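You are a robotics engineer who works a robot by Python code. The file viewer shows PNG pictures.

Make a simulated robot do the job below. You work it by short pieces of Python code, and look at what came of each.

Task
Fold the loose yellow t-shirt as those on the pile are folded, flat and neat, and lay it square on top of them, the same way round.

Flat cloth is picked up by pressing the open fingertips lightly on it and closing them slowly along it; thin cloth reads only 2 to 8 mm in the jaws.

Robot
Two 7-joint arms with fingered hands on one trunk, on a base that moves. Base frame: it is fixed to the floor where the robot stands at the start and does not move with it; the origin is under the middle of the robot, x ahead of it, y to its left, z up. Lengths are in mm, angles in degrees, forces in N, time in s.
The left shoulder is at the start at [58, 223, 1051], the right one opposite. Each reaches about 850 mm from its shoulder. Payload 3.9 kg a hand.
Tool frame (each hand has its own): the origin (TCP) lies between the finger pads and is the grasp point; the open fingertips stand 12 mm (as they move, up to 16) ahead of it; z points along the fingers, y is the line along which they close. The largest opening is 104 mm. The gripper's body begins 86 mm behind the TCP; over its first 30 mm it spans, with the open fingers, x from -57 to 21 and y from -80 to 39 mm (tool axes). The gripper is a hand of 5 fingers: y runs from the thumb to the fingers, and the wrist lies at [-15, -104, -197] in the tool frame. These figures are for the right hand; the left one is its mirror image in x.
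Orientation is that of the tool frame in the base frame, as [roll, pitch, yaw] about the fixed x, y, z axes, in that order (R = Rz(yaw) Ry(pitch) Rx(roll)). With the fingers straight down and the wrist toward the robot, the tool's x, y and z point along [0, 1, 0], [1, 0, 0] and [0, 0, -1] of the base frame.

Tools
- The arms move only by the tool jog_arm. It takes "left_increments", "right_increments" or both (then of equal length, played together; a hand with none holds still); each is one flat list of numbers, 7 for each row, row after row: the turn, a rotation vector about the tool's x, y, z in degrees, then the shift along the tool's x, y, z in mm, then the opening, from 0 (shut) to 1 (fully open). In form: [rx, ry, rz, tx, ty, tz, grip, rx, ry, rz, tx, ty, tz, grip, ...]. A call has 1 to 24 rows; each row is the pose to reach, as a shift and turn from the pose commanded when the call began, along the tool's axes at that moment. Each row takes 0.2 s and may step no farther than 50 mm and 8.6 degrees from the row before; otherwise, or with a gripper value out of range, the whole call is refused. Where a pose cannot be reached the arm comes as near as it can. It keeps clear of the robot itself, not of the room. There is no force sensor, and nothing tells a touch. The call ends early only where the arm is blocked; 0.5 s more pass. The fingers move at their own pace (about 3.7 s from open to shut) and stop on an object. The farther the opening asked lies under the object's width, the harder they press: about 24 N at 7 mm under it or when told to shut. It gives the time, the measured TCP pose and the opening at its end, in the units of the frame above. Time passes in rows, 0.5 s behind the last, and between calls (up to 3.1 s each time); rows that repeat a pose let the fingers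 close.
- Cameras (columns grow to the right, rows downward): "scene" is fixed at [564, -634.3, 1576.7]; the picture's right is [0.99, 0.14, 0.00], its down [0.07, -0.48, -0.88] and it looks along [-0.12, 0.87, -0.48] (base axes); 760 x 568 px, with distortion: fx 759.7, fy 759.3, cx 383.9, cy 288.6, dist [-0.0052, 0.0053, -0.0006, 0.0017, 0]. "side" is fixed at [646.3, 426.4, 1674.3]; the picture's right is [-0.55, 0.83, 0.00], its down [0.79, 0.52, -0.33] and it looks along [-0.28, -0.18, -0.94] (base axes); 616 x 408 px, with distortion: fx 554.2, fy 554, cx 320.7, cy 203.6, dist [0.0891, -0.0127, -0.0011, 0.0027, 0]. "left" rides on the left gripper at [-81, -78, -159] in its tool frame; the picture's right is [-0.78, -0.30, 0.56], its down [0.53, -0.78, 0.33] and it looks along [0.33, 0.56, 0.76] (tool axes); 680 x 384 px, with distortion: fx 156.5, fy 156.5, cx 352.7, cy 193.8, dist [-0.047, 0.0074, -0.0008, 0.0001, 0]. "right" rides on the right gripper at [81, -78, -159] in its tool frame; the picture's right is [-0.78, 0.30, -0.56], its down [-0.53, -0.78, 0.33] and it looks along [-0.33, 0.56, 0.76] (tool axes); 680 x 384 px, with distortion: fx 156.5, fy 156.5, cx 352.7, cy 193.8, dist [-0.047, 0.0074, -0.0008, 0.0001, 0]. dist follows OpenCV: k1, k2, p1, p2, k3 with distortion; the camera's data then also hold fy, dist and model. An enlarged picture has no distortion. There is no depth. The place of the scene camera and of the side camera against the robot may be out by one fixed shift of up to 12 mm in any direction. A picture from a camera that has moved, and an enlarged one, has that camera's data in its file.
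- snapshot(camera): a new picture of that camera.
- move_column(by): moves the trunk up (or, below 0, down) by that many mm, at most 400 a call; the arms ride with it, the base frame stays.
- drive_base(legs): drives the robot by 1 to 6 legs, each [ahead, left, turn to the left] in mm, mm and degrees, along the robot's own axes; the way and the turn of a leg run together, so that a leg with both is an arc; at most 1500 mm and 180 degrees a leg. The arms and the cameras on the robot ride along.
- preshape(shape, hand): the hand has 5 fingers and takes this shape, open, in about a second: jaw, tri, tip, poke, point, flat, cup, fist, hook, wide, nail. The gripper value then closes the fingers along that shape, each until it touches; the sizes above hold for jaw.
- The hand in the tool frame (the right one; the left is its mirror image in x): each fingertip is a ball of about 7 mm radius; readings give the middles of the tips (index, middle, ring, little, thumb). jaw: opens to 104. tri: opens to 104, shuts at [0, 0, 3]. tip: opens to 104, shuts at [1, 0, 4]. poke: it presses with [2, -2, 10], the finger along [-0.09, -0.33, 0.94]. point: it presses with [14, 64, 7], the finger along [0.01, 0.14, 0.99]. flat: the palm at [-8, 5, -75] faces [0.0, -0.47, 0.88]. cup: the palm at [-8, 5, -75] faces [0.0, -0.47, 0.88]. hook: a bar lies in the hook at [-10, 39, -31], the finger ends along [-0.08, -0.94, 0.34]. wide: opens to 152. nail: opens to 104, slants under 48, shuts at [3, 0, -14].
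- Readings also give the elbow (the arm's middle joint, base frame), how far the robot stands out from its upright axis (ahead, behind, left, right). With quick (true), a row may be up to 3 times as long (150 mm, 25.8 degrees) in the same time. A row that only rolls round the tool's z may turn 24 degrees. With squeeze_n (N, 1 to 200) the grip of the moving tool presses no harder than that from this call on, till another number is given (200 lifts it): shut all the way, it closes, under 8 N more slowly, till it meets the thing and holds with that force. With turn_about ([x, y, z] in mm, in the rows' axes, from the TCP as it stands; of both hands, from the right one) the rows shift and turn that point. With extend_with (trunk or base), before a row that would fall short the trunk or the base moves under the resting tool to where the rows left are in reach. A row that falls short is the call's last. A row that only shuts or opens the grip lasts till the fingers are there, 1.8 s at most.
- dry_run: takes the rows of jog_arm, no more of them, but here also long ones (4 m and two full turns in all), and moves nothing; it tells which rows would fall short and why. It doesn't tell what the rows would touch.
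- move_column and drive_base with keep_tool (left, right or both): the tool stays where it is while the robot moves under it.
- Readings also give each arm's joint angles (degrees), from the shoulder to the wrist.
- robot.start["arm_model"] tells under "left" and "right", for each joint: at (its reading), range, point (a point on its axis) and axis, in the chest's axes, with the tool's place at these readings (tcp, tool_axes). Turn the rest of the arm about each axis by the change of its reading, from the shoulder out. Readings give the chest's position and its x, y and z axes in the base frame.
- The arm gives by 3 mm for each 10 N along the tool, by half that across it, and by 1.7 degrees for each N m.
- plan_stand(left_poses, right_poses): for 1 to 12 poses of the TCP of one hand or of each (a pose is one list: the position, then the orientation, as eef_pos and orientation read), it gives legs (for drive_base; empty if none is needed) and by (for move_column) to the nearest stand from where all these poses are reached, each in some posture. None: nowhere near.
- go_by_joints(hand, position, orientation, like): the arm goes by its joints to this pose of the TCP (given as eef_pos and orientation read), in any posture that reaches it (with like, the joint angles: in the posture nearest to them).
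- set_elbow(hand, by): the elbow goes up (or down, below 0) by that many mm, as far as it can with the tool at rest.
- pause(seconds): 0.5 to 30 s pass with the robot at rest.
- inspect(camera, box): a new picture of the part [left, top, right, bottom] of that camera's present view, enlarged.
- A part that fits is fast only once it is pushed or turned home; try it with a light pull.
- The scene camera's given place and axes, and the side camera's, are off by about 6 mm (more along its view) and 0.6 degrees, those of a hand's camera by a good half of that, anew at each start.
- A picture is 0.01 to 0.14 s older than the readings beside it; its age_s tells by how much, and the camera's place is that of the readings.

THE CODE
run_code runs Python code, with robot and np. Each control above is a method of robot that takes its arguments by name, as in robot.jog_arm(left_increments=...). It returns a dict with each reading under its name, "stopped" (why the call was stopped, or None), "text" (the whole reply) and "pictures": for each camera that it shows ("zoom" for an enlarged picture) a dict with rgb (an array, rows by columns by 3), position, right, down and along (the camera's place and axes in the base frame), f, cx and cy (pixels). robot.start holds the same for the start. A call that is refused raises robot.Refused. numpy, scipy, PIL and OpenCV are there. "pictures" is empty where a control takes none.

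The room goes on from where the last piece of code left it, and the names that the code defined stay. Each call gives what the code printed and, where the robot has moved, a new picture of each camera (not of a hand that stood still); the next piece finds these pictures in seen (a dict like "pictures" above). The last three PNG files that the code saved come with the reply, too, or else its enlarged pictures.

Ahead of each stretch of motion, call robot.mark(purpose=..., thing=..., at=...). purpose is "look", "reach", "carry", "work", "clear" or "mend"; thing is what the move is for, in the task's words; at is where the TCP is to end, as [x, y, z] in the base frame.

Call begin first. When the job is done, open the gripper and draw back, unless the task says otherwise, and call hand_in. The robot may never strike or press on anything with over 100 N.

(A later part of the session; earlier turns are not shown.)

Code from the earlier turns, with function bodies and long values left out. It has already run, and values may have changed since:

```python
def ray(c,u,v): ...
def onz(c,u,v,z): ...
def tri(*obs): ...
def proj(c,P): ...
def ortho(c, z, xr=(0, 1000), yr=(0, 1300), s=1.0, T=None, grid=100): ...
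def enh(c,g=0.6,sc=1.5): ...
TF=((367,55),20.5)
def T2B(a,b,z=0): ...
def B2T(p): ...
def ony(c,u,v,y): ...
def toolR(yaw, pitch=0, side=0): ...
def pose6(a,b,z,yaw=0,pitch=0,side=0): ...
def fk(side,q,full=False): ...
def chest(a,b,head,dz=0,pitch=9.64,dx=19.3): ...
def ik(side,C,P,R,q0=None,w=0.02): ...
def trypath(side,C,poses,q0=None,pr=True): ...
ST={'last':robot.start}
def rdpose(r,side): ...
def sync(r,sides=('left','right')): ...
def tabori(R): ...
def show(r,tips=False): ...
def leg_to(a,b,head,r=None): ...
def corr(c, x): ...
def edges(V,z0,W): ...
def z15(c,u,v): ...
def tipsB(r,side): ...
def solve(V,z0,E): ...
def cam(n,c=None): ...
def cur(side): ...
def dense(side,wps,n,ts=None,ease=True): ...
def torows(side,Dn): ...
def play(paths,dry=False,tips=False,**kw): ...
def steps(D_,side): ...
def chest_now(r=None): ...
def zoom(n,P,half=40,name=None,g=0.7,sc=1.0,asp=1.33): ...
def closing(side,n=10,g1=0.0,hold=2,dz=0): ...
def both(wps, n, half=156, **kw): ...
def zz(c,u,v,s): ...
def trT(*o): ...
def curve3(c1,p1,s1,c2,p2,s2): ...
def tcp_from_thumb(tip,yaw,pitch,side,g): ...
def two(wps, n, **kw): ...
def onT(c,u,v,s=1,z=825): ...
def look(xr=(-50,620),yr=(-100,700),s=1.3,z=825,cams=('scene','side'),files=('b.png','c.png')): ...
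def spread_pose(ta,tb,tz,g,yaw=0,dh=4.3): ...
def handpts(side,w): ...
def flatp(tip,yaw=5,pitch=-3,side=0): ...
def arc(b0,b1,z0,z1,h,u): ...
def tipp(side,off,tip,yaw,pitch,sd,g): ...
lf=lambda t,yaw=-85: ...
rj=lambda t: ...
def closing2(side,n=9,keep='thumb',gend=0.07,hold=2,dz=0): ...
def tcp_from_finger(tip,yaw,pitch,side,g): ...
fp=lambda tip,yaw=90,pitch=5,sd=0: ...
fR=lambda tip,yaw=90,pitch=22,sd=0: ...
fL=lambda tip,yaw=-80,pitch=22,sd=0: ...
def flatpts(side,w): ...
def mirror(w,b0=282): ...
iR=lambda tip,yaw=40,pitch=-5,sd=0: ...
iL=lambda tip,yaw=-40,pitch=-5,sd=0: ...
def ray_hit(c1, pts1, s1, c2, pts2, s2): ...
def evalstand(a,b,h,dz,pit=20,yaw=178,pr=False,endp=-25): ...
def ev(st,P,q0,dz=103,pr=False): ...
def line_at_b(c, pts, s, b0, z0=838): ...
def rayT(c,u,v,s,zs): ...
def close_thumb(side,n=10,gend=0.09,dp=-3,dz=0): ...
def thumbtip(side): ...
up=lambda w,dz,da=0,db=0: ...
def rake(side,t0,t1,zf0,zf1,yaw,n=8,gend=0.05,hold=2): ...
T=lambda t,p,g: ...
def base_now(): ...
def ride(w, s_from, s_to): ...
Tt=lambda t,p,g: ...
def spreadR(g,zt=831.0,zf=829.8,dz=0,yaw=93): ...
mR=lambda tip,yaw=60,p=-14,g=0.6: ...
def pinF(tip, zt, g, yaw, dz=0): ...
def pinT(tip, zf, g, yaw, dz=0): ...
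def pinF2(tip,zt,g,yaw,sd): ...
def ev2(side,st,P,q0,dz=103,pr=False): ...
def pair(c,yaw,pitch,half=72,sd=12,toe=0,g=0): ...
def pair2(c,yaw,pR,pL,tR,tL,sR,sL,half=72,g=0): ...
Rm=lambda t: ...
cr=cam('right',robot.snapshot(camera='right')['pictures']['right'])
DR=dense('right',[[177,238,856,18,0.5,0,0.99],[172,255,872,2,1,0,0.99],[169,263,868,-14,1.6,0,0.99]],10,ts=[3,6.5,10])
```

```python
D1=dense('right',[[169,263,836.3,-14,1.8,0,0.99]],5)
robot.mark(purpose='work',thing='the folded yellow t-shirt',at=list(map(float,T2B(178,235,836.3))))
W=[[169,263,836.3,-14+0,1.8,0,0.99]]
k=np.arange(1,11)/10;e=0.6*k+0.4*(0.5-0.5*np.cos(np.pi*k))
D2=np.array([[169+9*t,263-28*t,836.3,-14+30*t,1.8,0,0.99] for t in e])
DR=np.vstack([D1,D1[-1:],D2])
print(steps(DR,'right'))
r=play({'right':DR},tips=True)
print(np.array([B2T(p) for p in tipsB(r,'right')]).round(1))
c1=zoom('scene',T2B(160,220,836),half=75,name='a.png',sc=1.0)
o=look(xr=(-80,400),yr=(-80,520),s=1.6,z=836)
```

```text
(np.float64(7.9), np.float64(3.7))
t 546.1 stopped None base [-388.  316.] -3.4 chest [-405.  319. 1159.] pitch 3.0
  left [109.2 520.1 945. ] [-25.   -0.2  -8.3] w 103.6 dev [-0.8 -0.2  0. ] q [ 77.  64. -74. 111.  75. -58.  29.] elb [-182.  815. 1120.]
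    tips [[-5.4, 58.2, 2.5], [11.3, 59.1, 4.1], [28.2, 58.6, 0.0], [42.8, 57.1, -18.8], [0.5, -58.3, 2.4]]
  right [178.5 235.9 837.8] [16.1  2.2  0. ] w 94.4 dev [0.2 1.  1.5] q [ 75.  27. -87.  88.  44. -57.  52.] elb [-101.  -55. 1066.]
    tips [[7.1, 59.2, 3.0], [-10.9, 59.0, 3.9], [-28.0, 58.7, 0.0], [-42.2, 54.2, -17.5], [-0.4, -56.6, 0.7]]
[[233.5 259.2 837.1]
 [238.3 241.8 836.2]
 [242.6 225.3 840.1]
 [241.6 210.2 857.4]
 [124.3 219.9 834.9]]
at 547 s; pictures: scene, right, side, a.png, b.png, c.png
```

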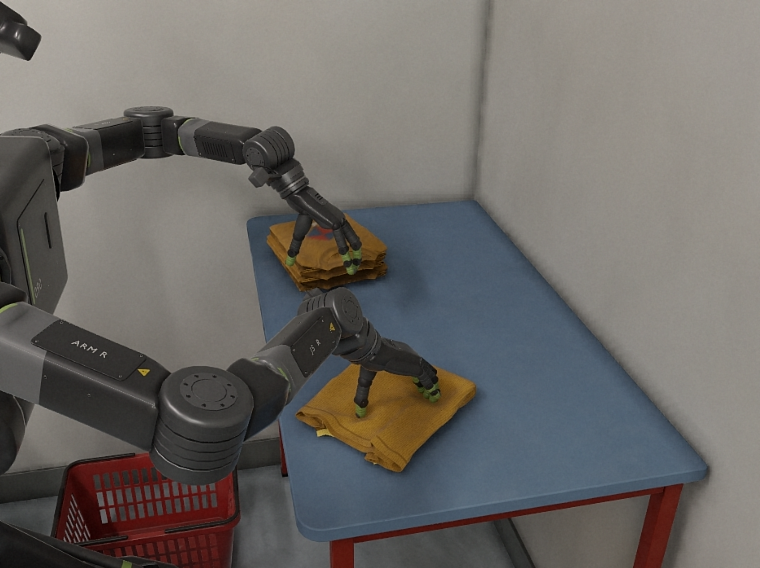

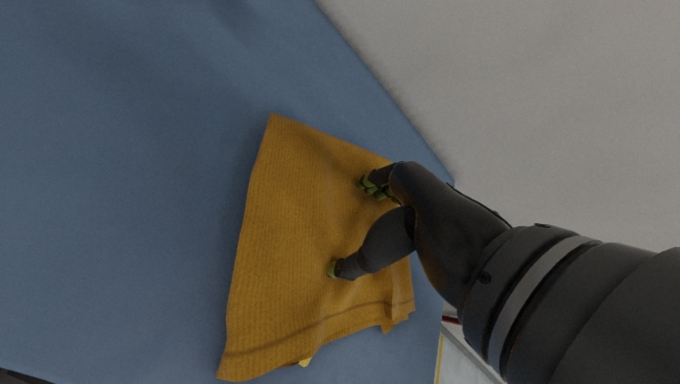

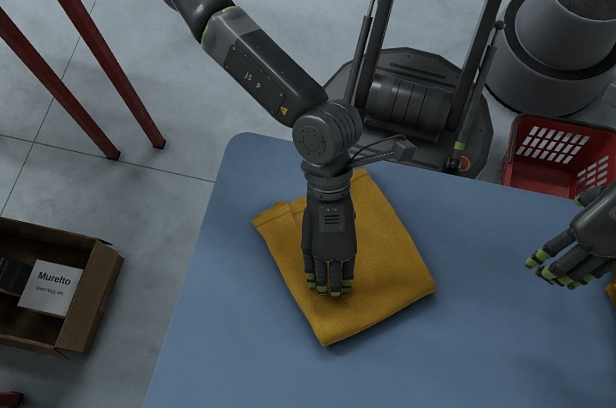

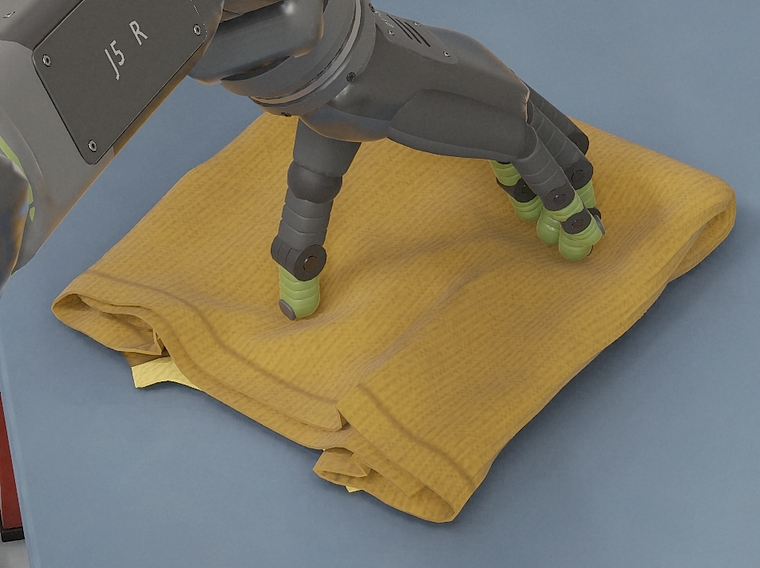

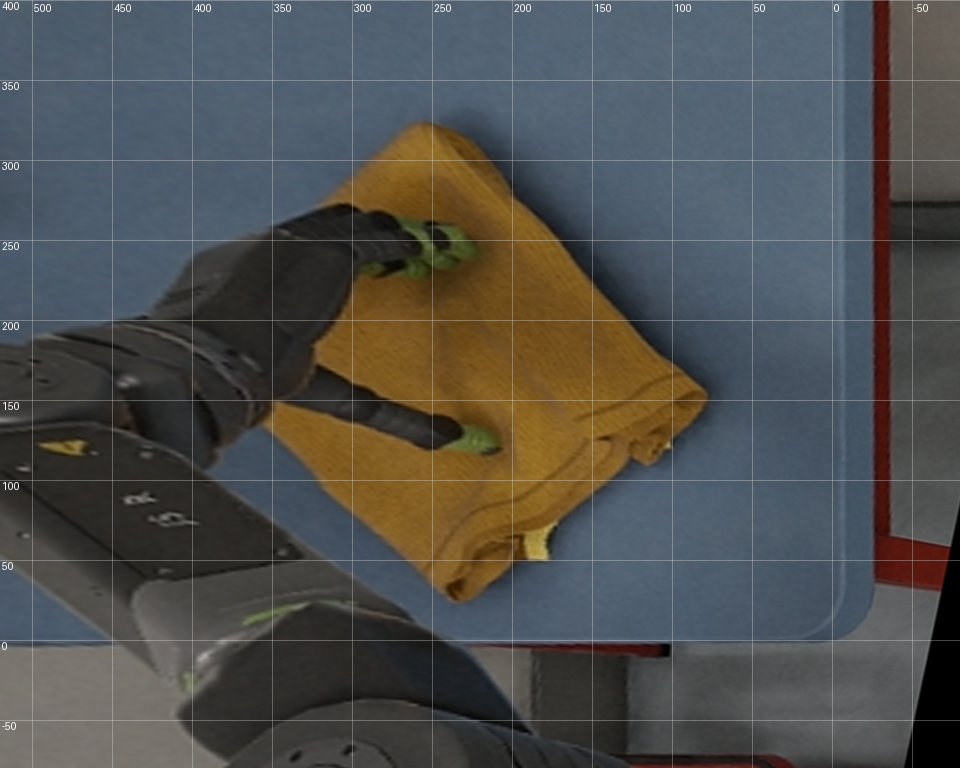

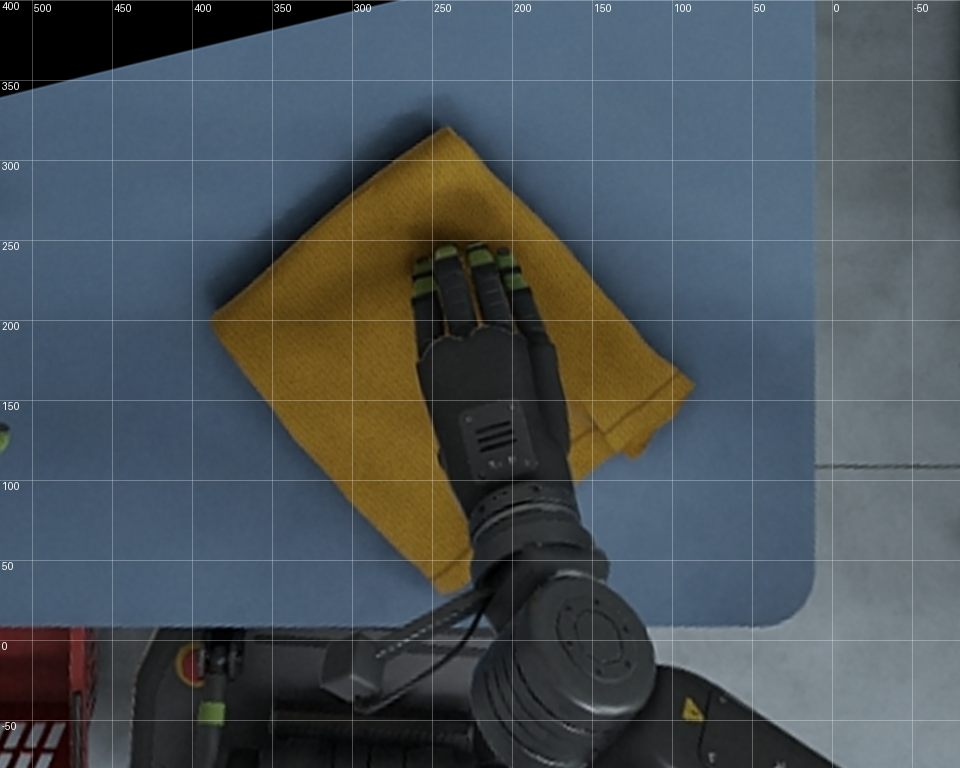

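```python
DR=dense('right',[[181,205,836.3,44,1.8,0,0.99],[176,165,836.3,68,1.8,0,0.99]],18)
print(steps(DR,'right'))
r=play({'right':np.vstack([DR,[[168,101,836.3,72,1.8,0,0.99]]])},dry=True)
if 'every row' in r['text']:
    robot.mark(purpose='work',thing='the folded yellow t-shirt',at=list(map(float,T2B(176,165,836.3))))
    r=play({'right':DR},tips=True)
    print(np.array([B2T(p) for p in tipsB(r,'right')]).round(1))
    c1=zoom('scene',T2B(170,150,836),half=80,name='a.png',sc=1.0)
    o=look(xr=(-80,400),yr=(-80,520),s=1.6,z=836)
```

```text
(np.float64(5.4), np.float64(3.6))
every row is in reach
right fingertips at the last pose, as now bent (base frame): [[481.0, 257.0, 832.0], [497.0, 267.0, 834.0], [514.0, 269.0, 838.0], [530.0, 265.0, 856.0], [491.0, 154.0, 833.0]]
t 553.2 stopped None base [-388.  316.] -3.4 chest [-405.  318. 1160.] pitch 3.0
  left [109.2 520.  945.1] [-25.   -0.2  -8.2] w 103.6 dev [-0.7 -0.3  0.1] q [ 77.  64. -74. 111.  75. -58.  29.] elb [-182.  815. 1121.]
    tips [[-5.4, 58.2, 2.5], [11.3, 59.1, 4.1], [28.2, 58.6, 0.0], [42.8, 57.1, -18.8], [0.5, -58.3, 2.4]]
  right [176.6 166.6 838.4] [67.8  2.3 -0.3] w 94.4 dev [0.  1.7 2.1] q [ 74.  33. -80.  69. 102. -53. -46.] elb [-119.  -86. 1069.]
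    tips [[5.5, 48.5, 4.9], [-10.6, 57.7, 3.4], [-28.0, 58.7, 0.0], [-42.2, 54.2, -17.5], [-0.1, -58.7, 0.1]]
[[189.9 213.7 835.4]
 [208.3 216.1 837.4]
 [224.7 210.3 840.9]
 [235.8 200.2 858.3]
 [154.6 112.2 835.9]]
at 554 s; pictures: scene, right, side, a.png, b.png, c.png
```

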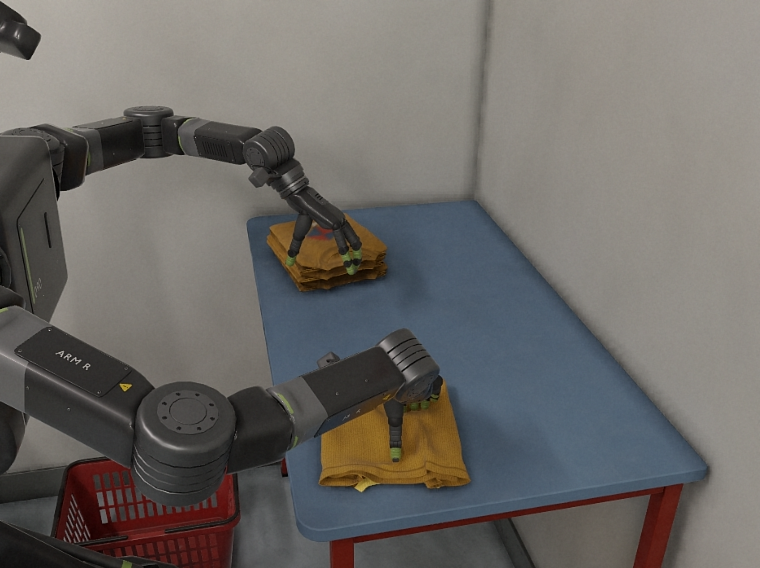

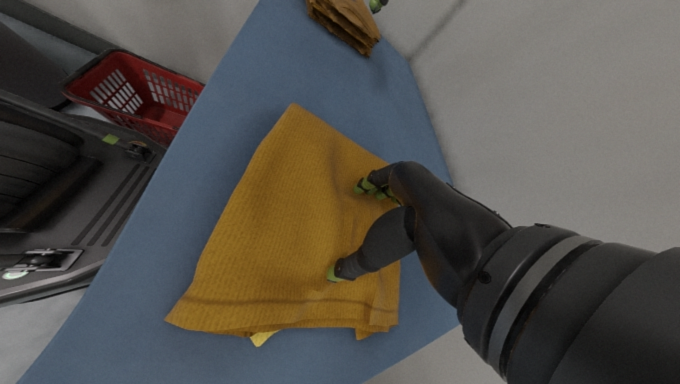

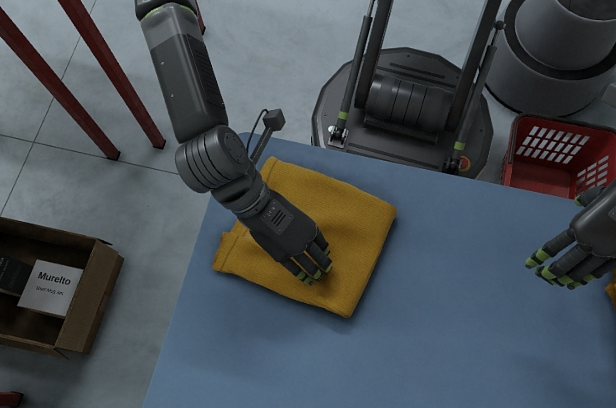

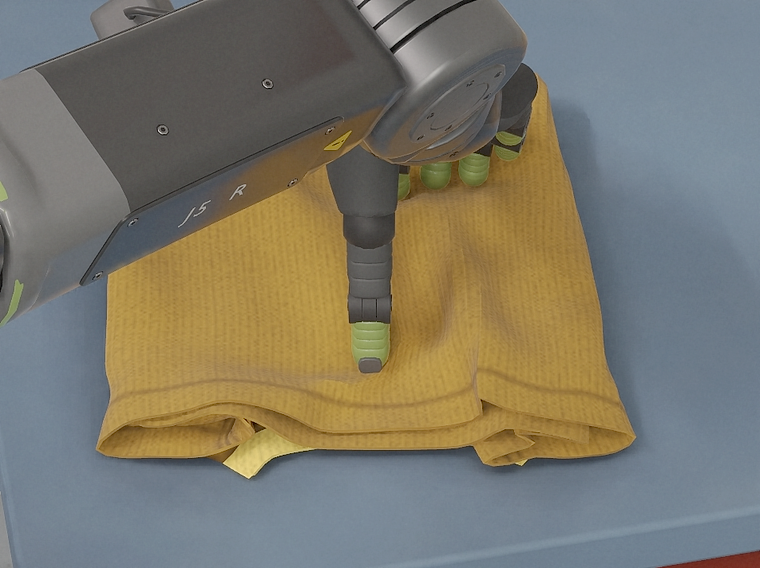

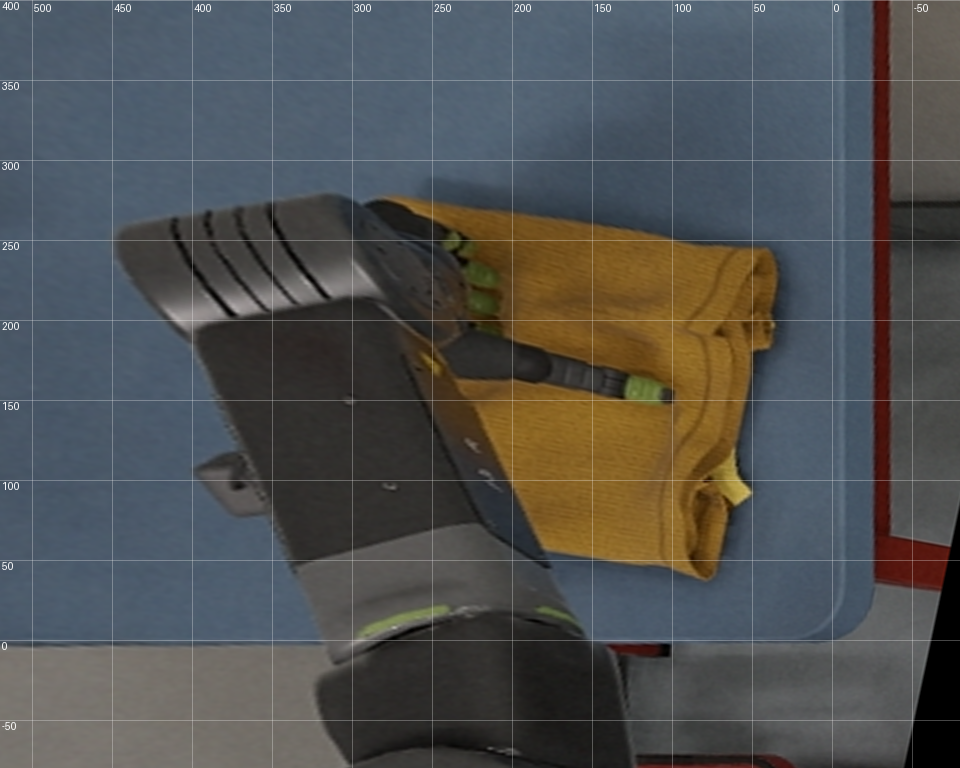

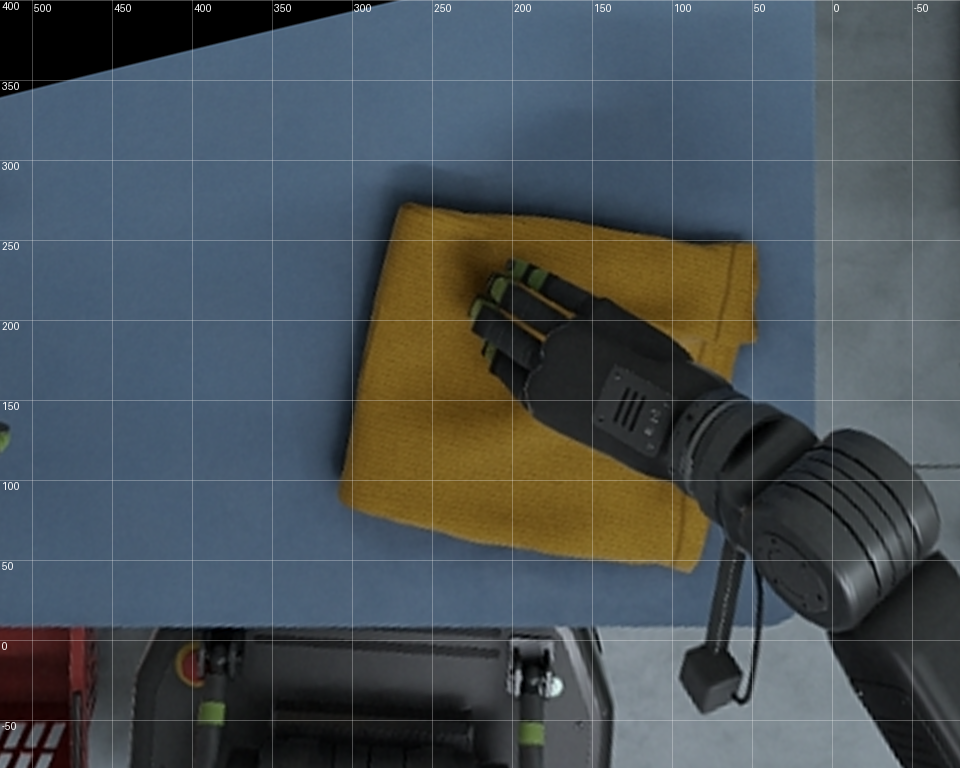

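```python
DR=dense('right',[[177,166,856,68,1.8,0,0.99],[178,145,880,40,1,0,0.8],[183,105,880,5,0,0,0.5],[186,92,870,-10,0,0,0.36]],18,ts=[3,8.5,14.5,18])
print(steps(DR,'right'))
r=play({'right':DR},dry=True)
if 'every row' in r['text'] and steps(DR,'right')[1]<8.6:
    robot.mark(purpose='reach',thing='the hem of the folded yellow t-shirt',at=list(map(float,T2B(186,92,870))))
    r=play({'right':DR},tips=True)
    c1=zoom('scene',T2B(150,100,836),half=65,name='a.png',sc=1.0)
    o=look(xr=(-40,340),yr=(-40,380),s=2.2,z=836)
```

```text
(np.float64(9.3), np.float64(8.2))
every row is in reach
right fingertips at the last pose, as now bent (base frame): [[556.0, 221.0, 865.0], [568.0, 206.0, 866.0], [572.0, 190.0, 870.0], [571.0, 174.0, 888.0], [451.0, 196.0, 869.0]]
t 560.3 stopped None base [-388.  316.] -3.4 chest [-404.  318. 1160.] pitch 3.0
  left [109.1 519.2 945.3] [-25.   -0.2  -8.2] w 103.6 dev [-0.5 -1.1  0.3] q [ 77.  64. -74. 111.  75. -58.  29.] elb [-182.  815. 1120.]
    tips [[-5.4, 58.2, 2.5], [11.3, 59.1, 4.1], [28.2, 58.6, 0.0], [42.8, 57.1, -18.8], [0.5, -58.3, 2.4]]
  right [185.8  91.6 870.4] [-9.8 -0.  -0.2] w 52.4 dev [-0.1 -0.4  0.4] q [ 82.  40. -90.  92.  47. -66.  68.] elb [-133. -118. 1109.]
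    tips [[6.1, 49.5, 4.1], [-11.4, 25.1, 4.1], [-27.6, 29.8, 0.8], [-43.1, 31.9, -11.6], [0.4, -27.3, 3.1]]
at 561 s; pictures: scene, right, side, a.png, b.png, c.png
```

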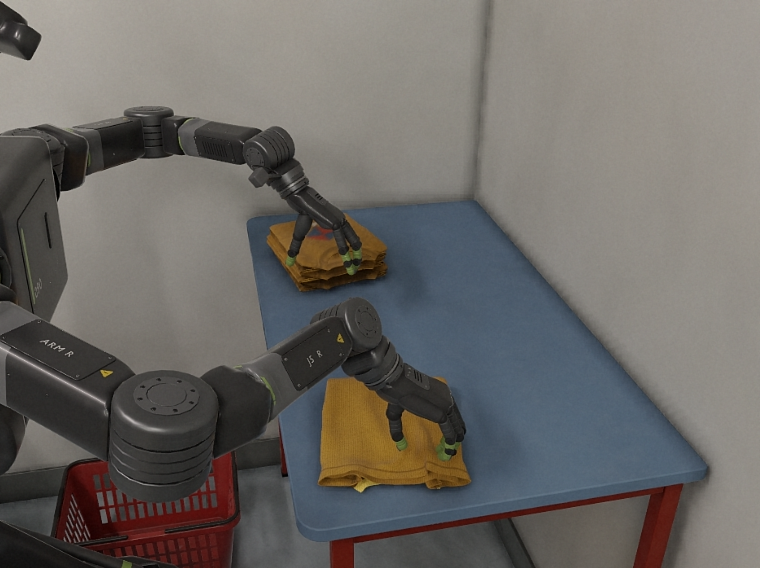

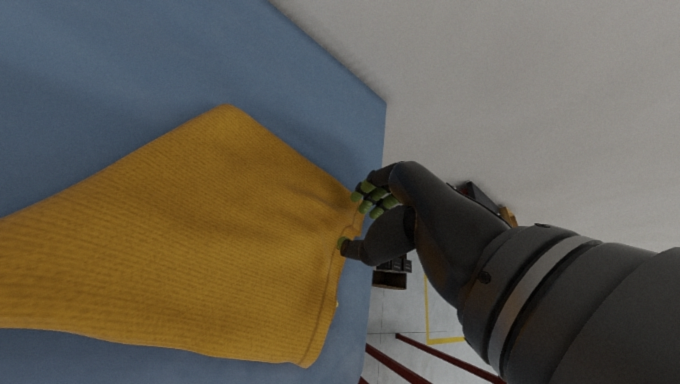

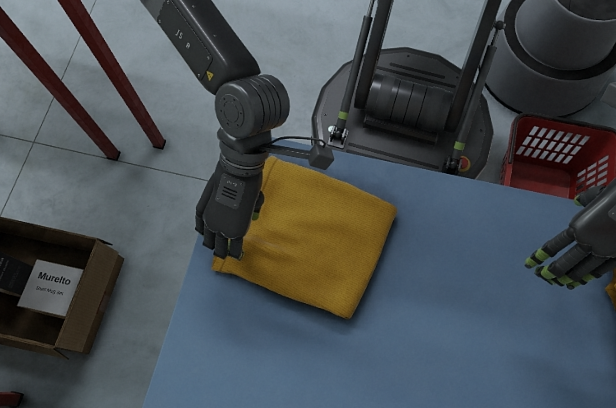

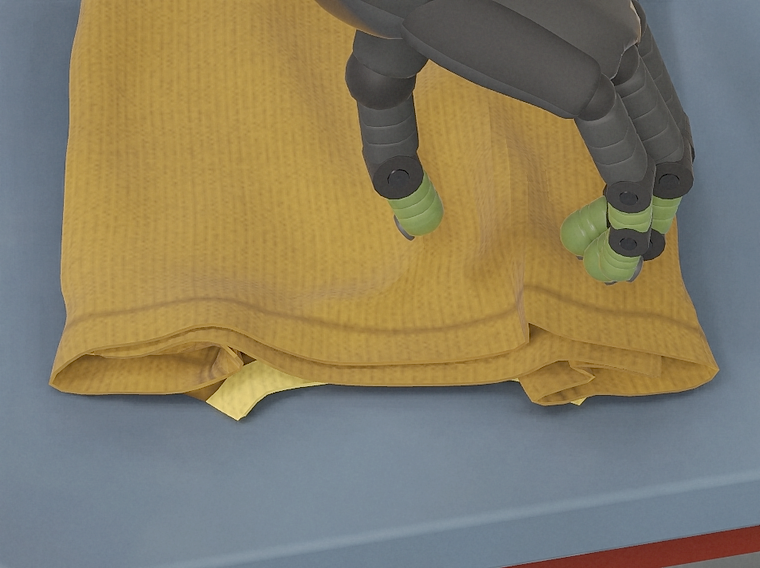

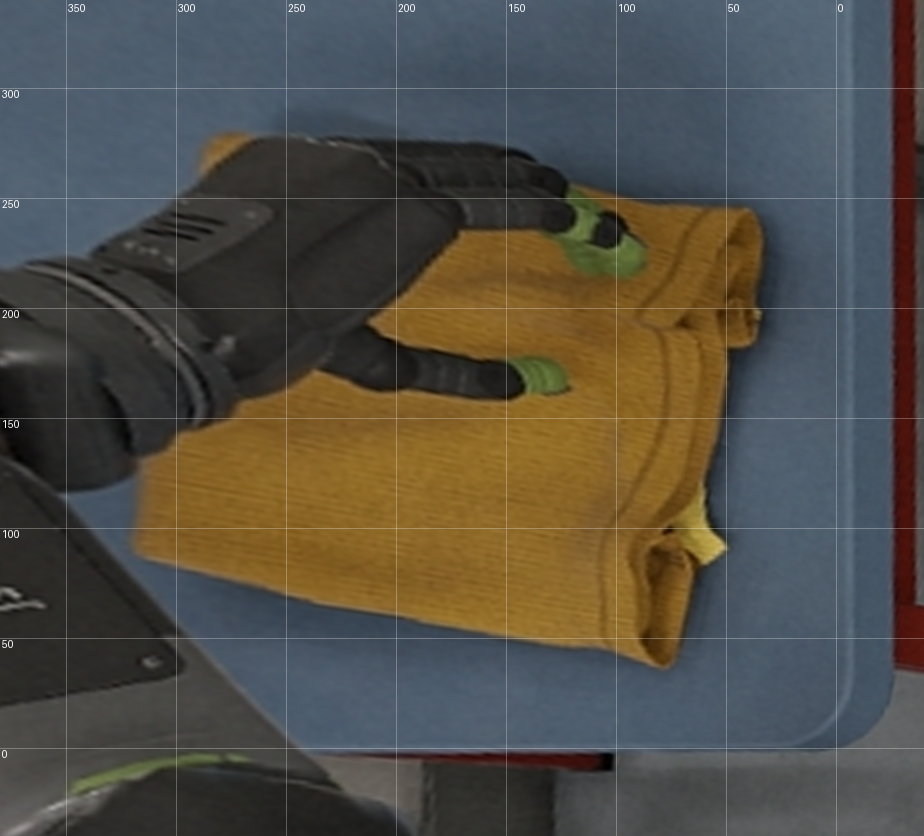

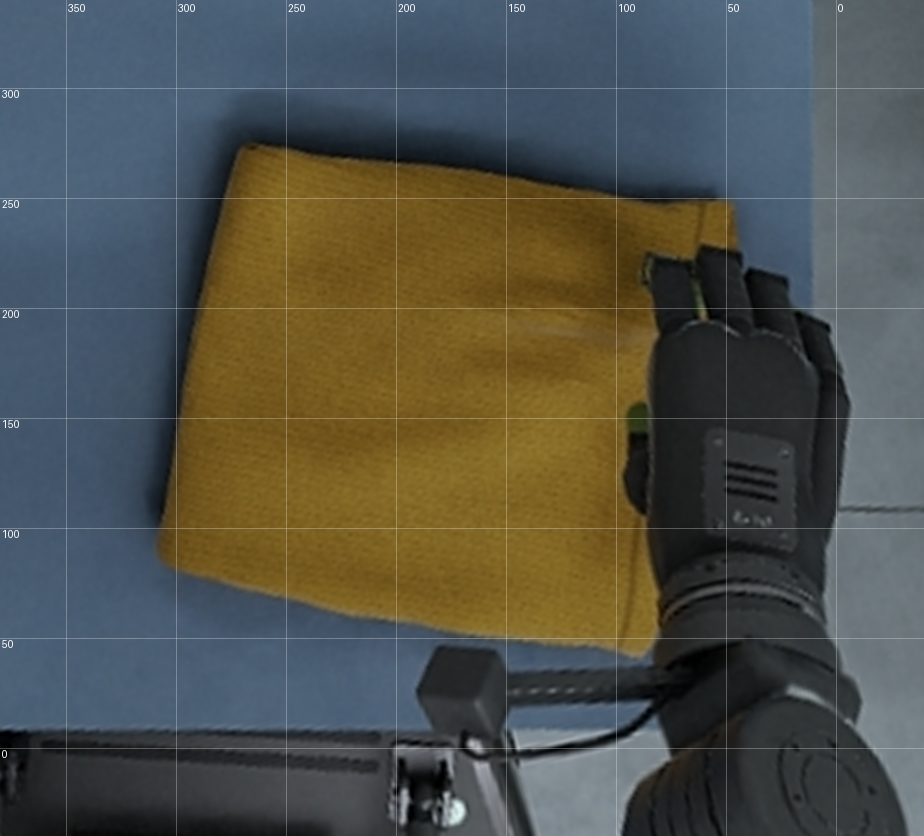

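```python
DR=dense('right',[[183,90,850,-10,0,0,0.48]],4)
robot.mark(purpose='reach',thing='the hem of the folded yellow t-shirt',at=list(map(float,T2B(183,90,850))))
r=play({'right':DR},tips=True)
print(np.array([B2T(p) for p in tipsB(r,'right')]).round(1))
c1=zoom('scene',T2B(170,90,836),half=55,name='a.png',sc=1.0)
```

```text
t 562.1 stopped None base [-388.  316.] -3.4 chest [-404.  318. 1160.] pitch 3.0
  left [109.2 519.3 945.2] [-25.   -0.2  -8.2] w 103.6 dev [-0.5 -0.9  0.2] q [ 77.  64. -74. 111.  75. -58.  29.] elb [-182.  815. 1120.]
    tips [[-5.4, 58.2, 2.5], [11.3, 59.1, 4.1], [28.2, 58.6, 0.0], [42.8, 57.1, -18.8], [0.5, -58.3, 2.4]]
  right [183.4  89.9 850.3] [-9.7 -0.  -0.3] w 48.7 dev [0.4 0.  0.3] q [ 80.  40. -91.  92.  45. -64.  69.] elb [-135. -118. 1099.]
    tips [[6.0, 32.1, 4.4], [-11.2, 30.9, 4.0], [-27.6, 32.2, 0.9], [-42.7, 35.3, -11.9], [0.3, -32.4, 2.8]]
[[216.   90.4 845.9]
 [212.   73.6 846.4]
 [210.5  57.2 849.5]
 [211.   41.9 862.4]
 [151.5  95.6 847.5]]
at 562 s; pictures: scene, right, side, a.png
```

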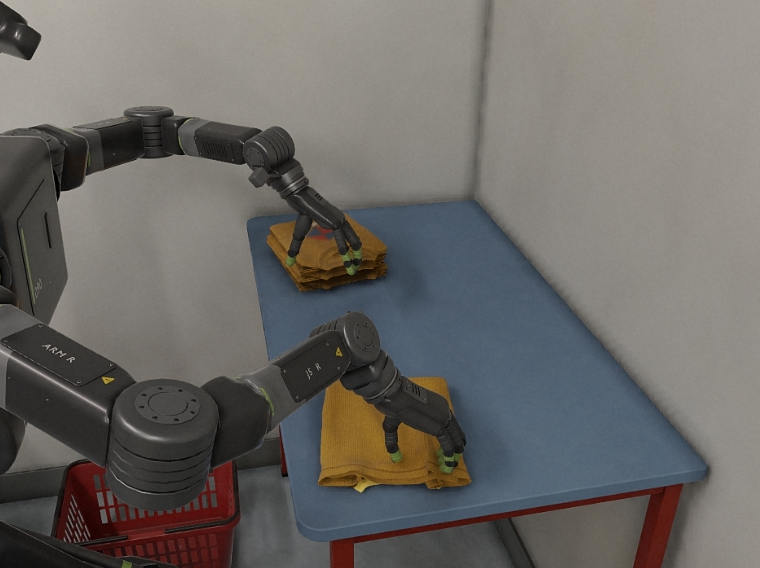

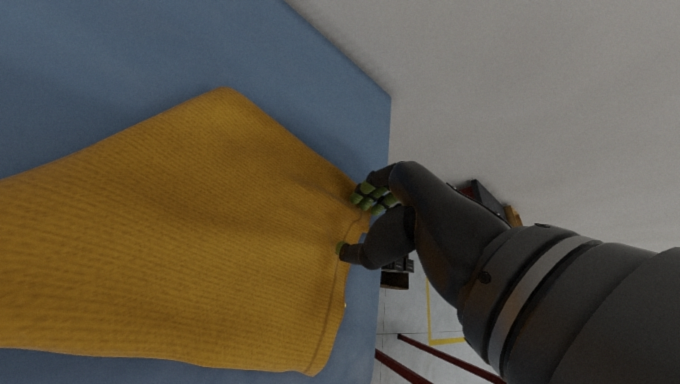

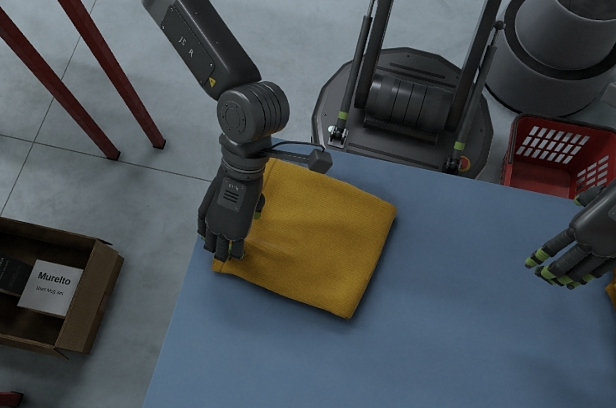

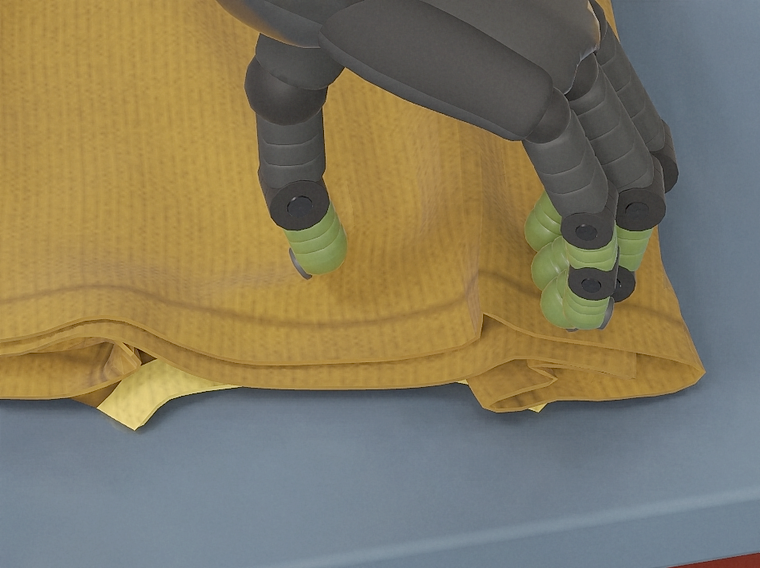

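```python
tip=[215,91,835.5]
w0=pinF2(tip,836.8,0.48,-11,0)
D0=dense('right',[w0],4)
gs=np.linspace(0.48,0.84,10)[1:]
D1=np.array([pinF2(tip,836.8,g,-11,0) for g in gs])
DR=np.vstack([D0,D1,D1[-1:]])
print(DR.round(1)[[3,-1]],steps(DR,'right'))
robot.mark(purpose='work',thing='the hem of the folded yellow t-shirt',at=list(map(float,T2B(*DR[-1][:3]))))
r=play({'right':DR},tips=True)
print(np.array([B2T(p) for p in tipsB(r,'right')]).round(1))
c1=zoom('scene',T2B(150,90,836),half=62,name='a.png',sc=1.0)
o=look(xr=(-40,340),yr=(-40,380),s=2.2,z=836)
```

```text
[[ 1.831e+02  9.720e+01  8.392e+02 -1.100e+01 -1.000e-01  0.000e+00
   5.000e-01]
 [ 1.648e+02  1.008e+02  8.392e+02 -1.100e+01 -1.000e-01  0.000e+00
   8.000e-01]] (np.float64(3.8), np.float64(0.3))
t 565.4 stopped None base [-388.  316.] -3.4 chest [-405.  318. 1160.] pitch 3.0
  left [109.2 519.4 945.2] [-25.   -0.2  -8.2] w 103.6 dev [-0.5 -0.8  0.2] q [ 77.  64. -74. 111.  75. -58.  29.] elb [-182.  815. 1120.]
    tips [[-5.4, 58.2, 2.5], [11.3, 59.1, 4.1], [28.2, 58.6, 0.0], [42.8, 57.1, -18.8], [0.5, -58.3, 2.4]]
  right [165.4 100.6 839.9] [-11.1  -0.   -0.1] w 91.0 dev [0.7 0.1 0.7] q [ 78.  40. -91.  95.  42. -67.  74.] elb [-138. -119. 1091.]
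    tips [[5.6, 52.2, 5.4], [-11.8, 52.4, 4.2], [-28.6, 49.3, 1.1], [-42.4, 47.9, -14.9], [0.1, -47.0, 4.2]]
[[217.7  96.1 834.5]
 [214.6  79.  835.7]
 [208.3  63.1 838.8]
 [204.3  49.8 854.9]
 [119.3 109.8 835.7]]
at 566 s; pictures: scene, right, side, a.png, b.png, c.png
```

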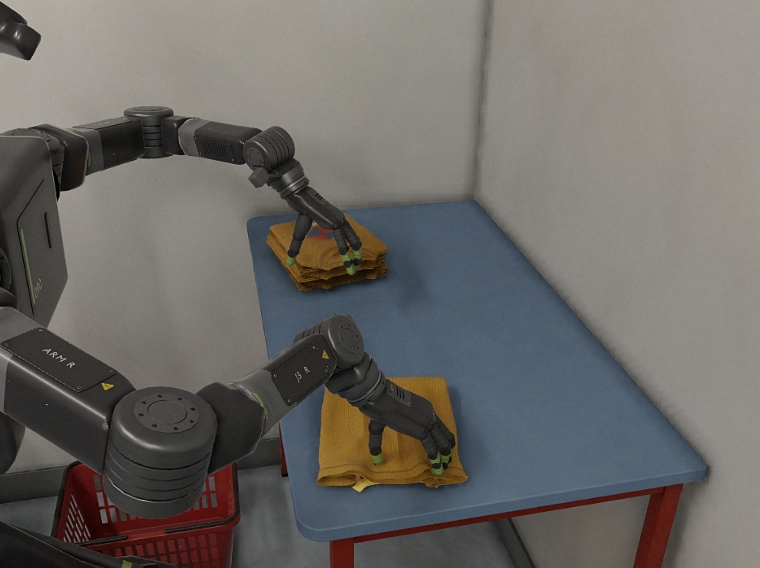

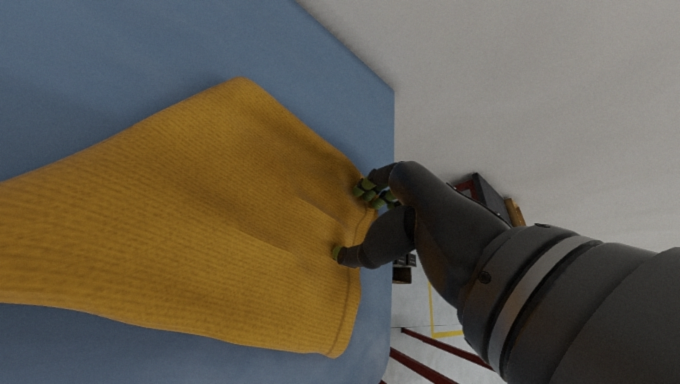

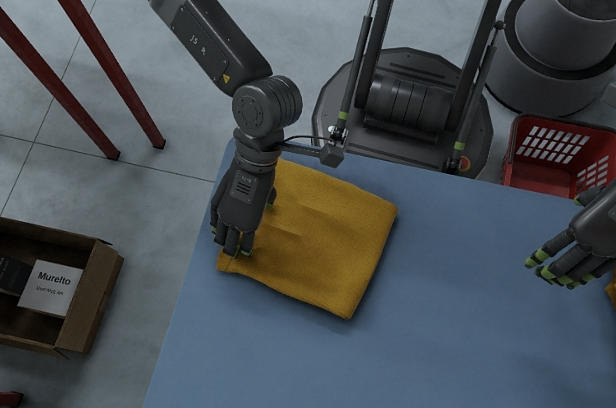

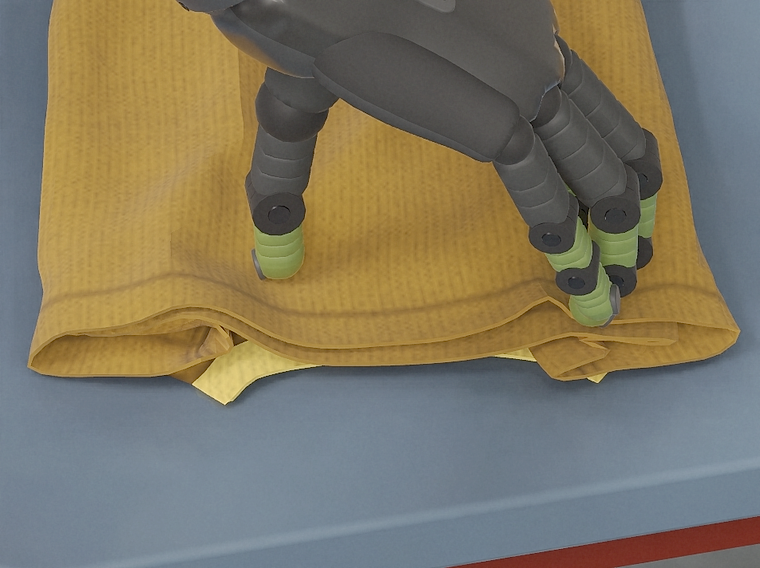

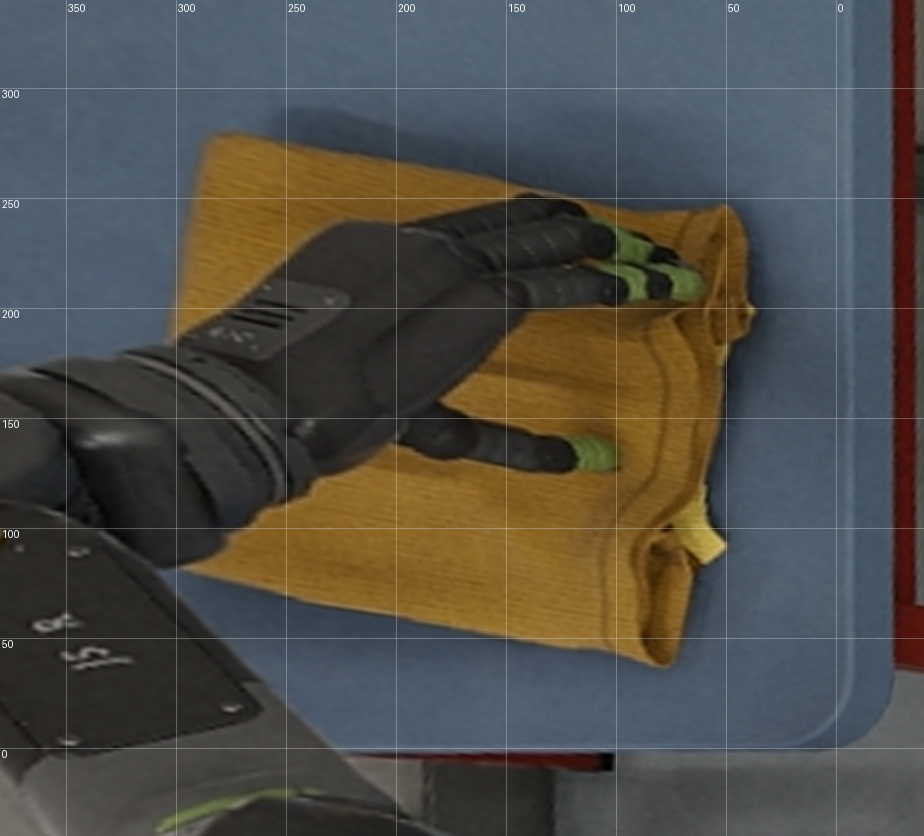

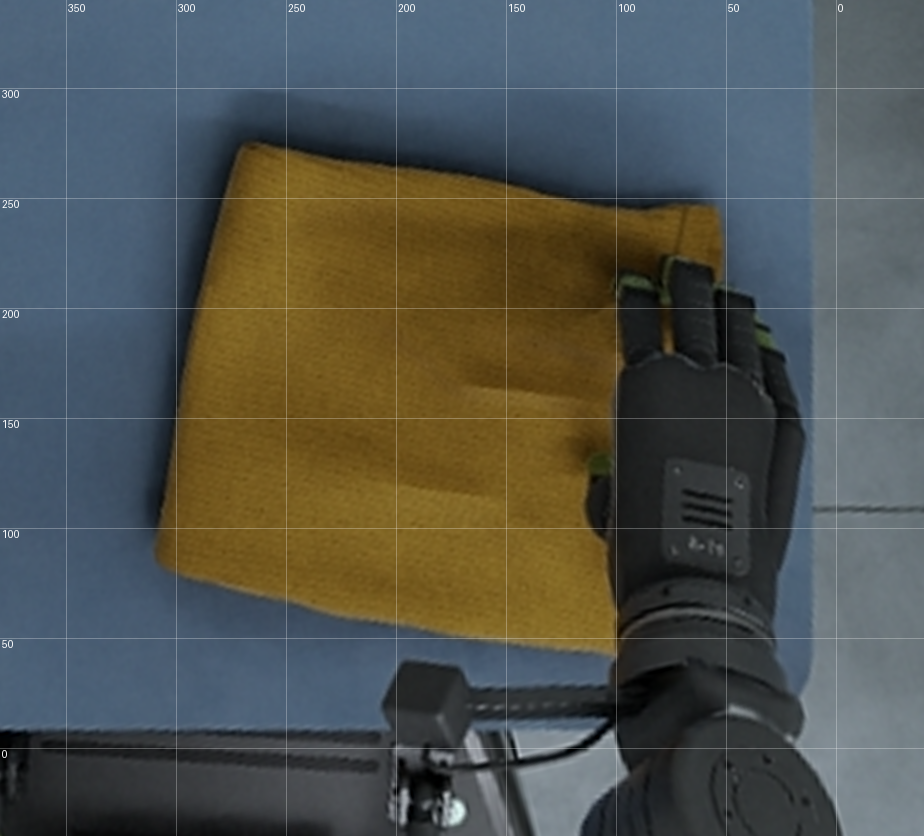

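```python
w=cur('right');print(w.round(1))
D0=dense('right',[[w[0],w[1],837.3,-11,1.2,0,0.84]],2)
k=np.arange(1,14)/13;e=0.5*k+0.5*(0.5-0.5*np.cos(np.pi*k))
D1=np.array([[w[0]+(184-w[0])*t,w[1]+(22-w[1])*t,837.3,-11+11.5*t,1.2,0,0.84] for t in e])
DR=np.vstack([D0,D1]);print(steps(DR,'right'))
robot.mark(purpose='work',thing='the folded yellow t-shirt',at=list(map(float,T2B(*DR[-1][:3]))))
r=play({'right':DR},tips=True)
print(np.array([B2T(p) for p in tipsB(r,'right')]).round(1))
c1=zoom('scene',T2B(170,30,836),half=62,name='a.png',sc=1.0)
o=look(xr=(-40,340),yr=(-80,340),s=2.2,z=830)
```

```text
[ 1.648e+02  1.008e+02  8.392e+02 -1.100e+01 -1.000e-01 -0.000e+00
  8.000e-01]
(np.float64(8.0), np.float64(1.1))
t 569.9 stopped None base [-388.  316.] -3.4 chest [-405.  318. 1160.] pitch 2.9
  left [109.3 519.3 945.2] [-25.   -0.2  -8.2] w 103.6 dev [-0.4 -0.9  0.2] q [ 77.  64. -74. 111.  75. -58.  29.] elb [-182.  815. 1121.]
    tips [[-5.4, 58.2, 2.5], [11.3, 59.1, 4.1], [28.2, 58.6, 0.0], [42.8, 57.1, -18.8], [0.5, -58.3, 2.4]]
  right [184.8  21.9 838. ] [ 0.3  1.5 -0.3] w 59.6 dev [0.8 0.2 0.7] q [ 79.  49. -92.  89.  51. -49.  51.] elb [-172. -155. 1103.]
    tips [[5.7, 39.1, 2.7], [-10.8, 40.3, 3.7], [-27.3, 33.1, 0.9], [-42.2, 35.4, -11.9], [-0.5, -35.9, 3.1]]
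[[223.9  27.8 836.3]
 [225.2  11.3 835.4]
 [218.   -5.2 838.1]
 [220.1 -20.1 851. ]
 [149.   21.2 834. ]]
at 570 s; pictures: scene, right, side, a.png, b.png, c.png
```

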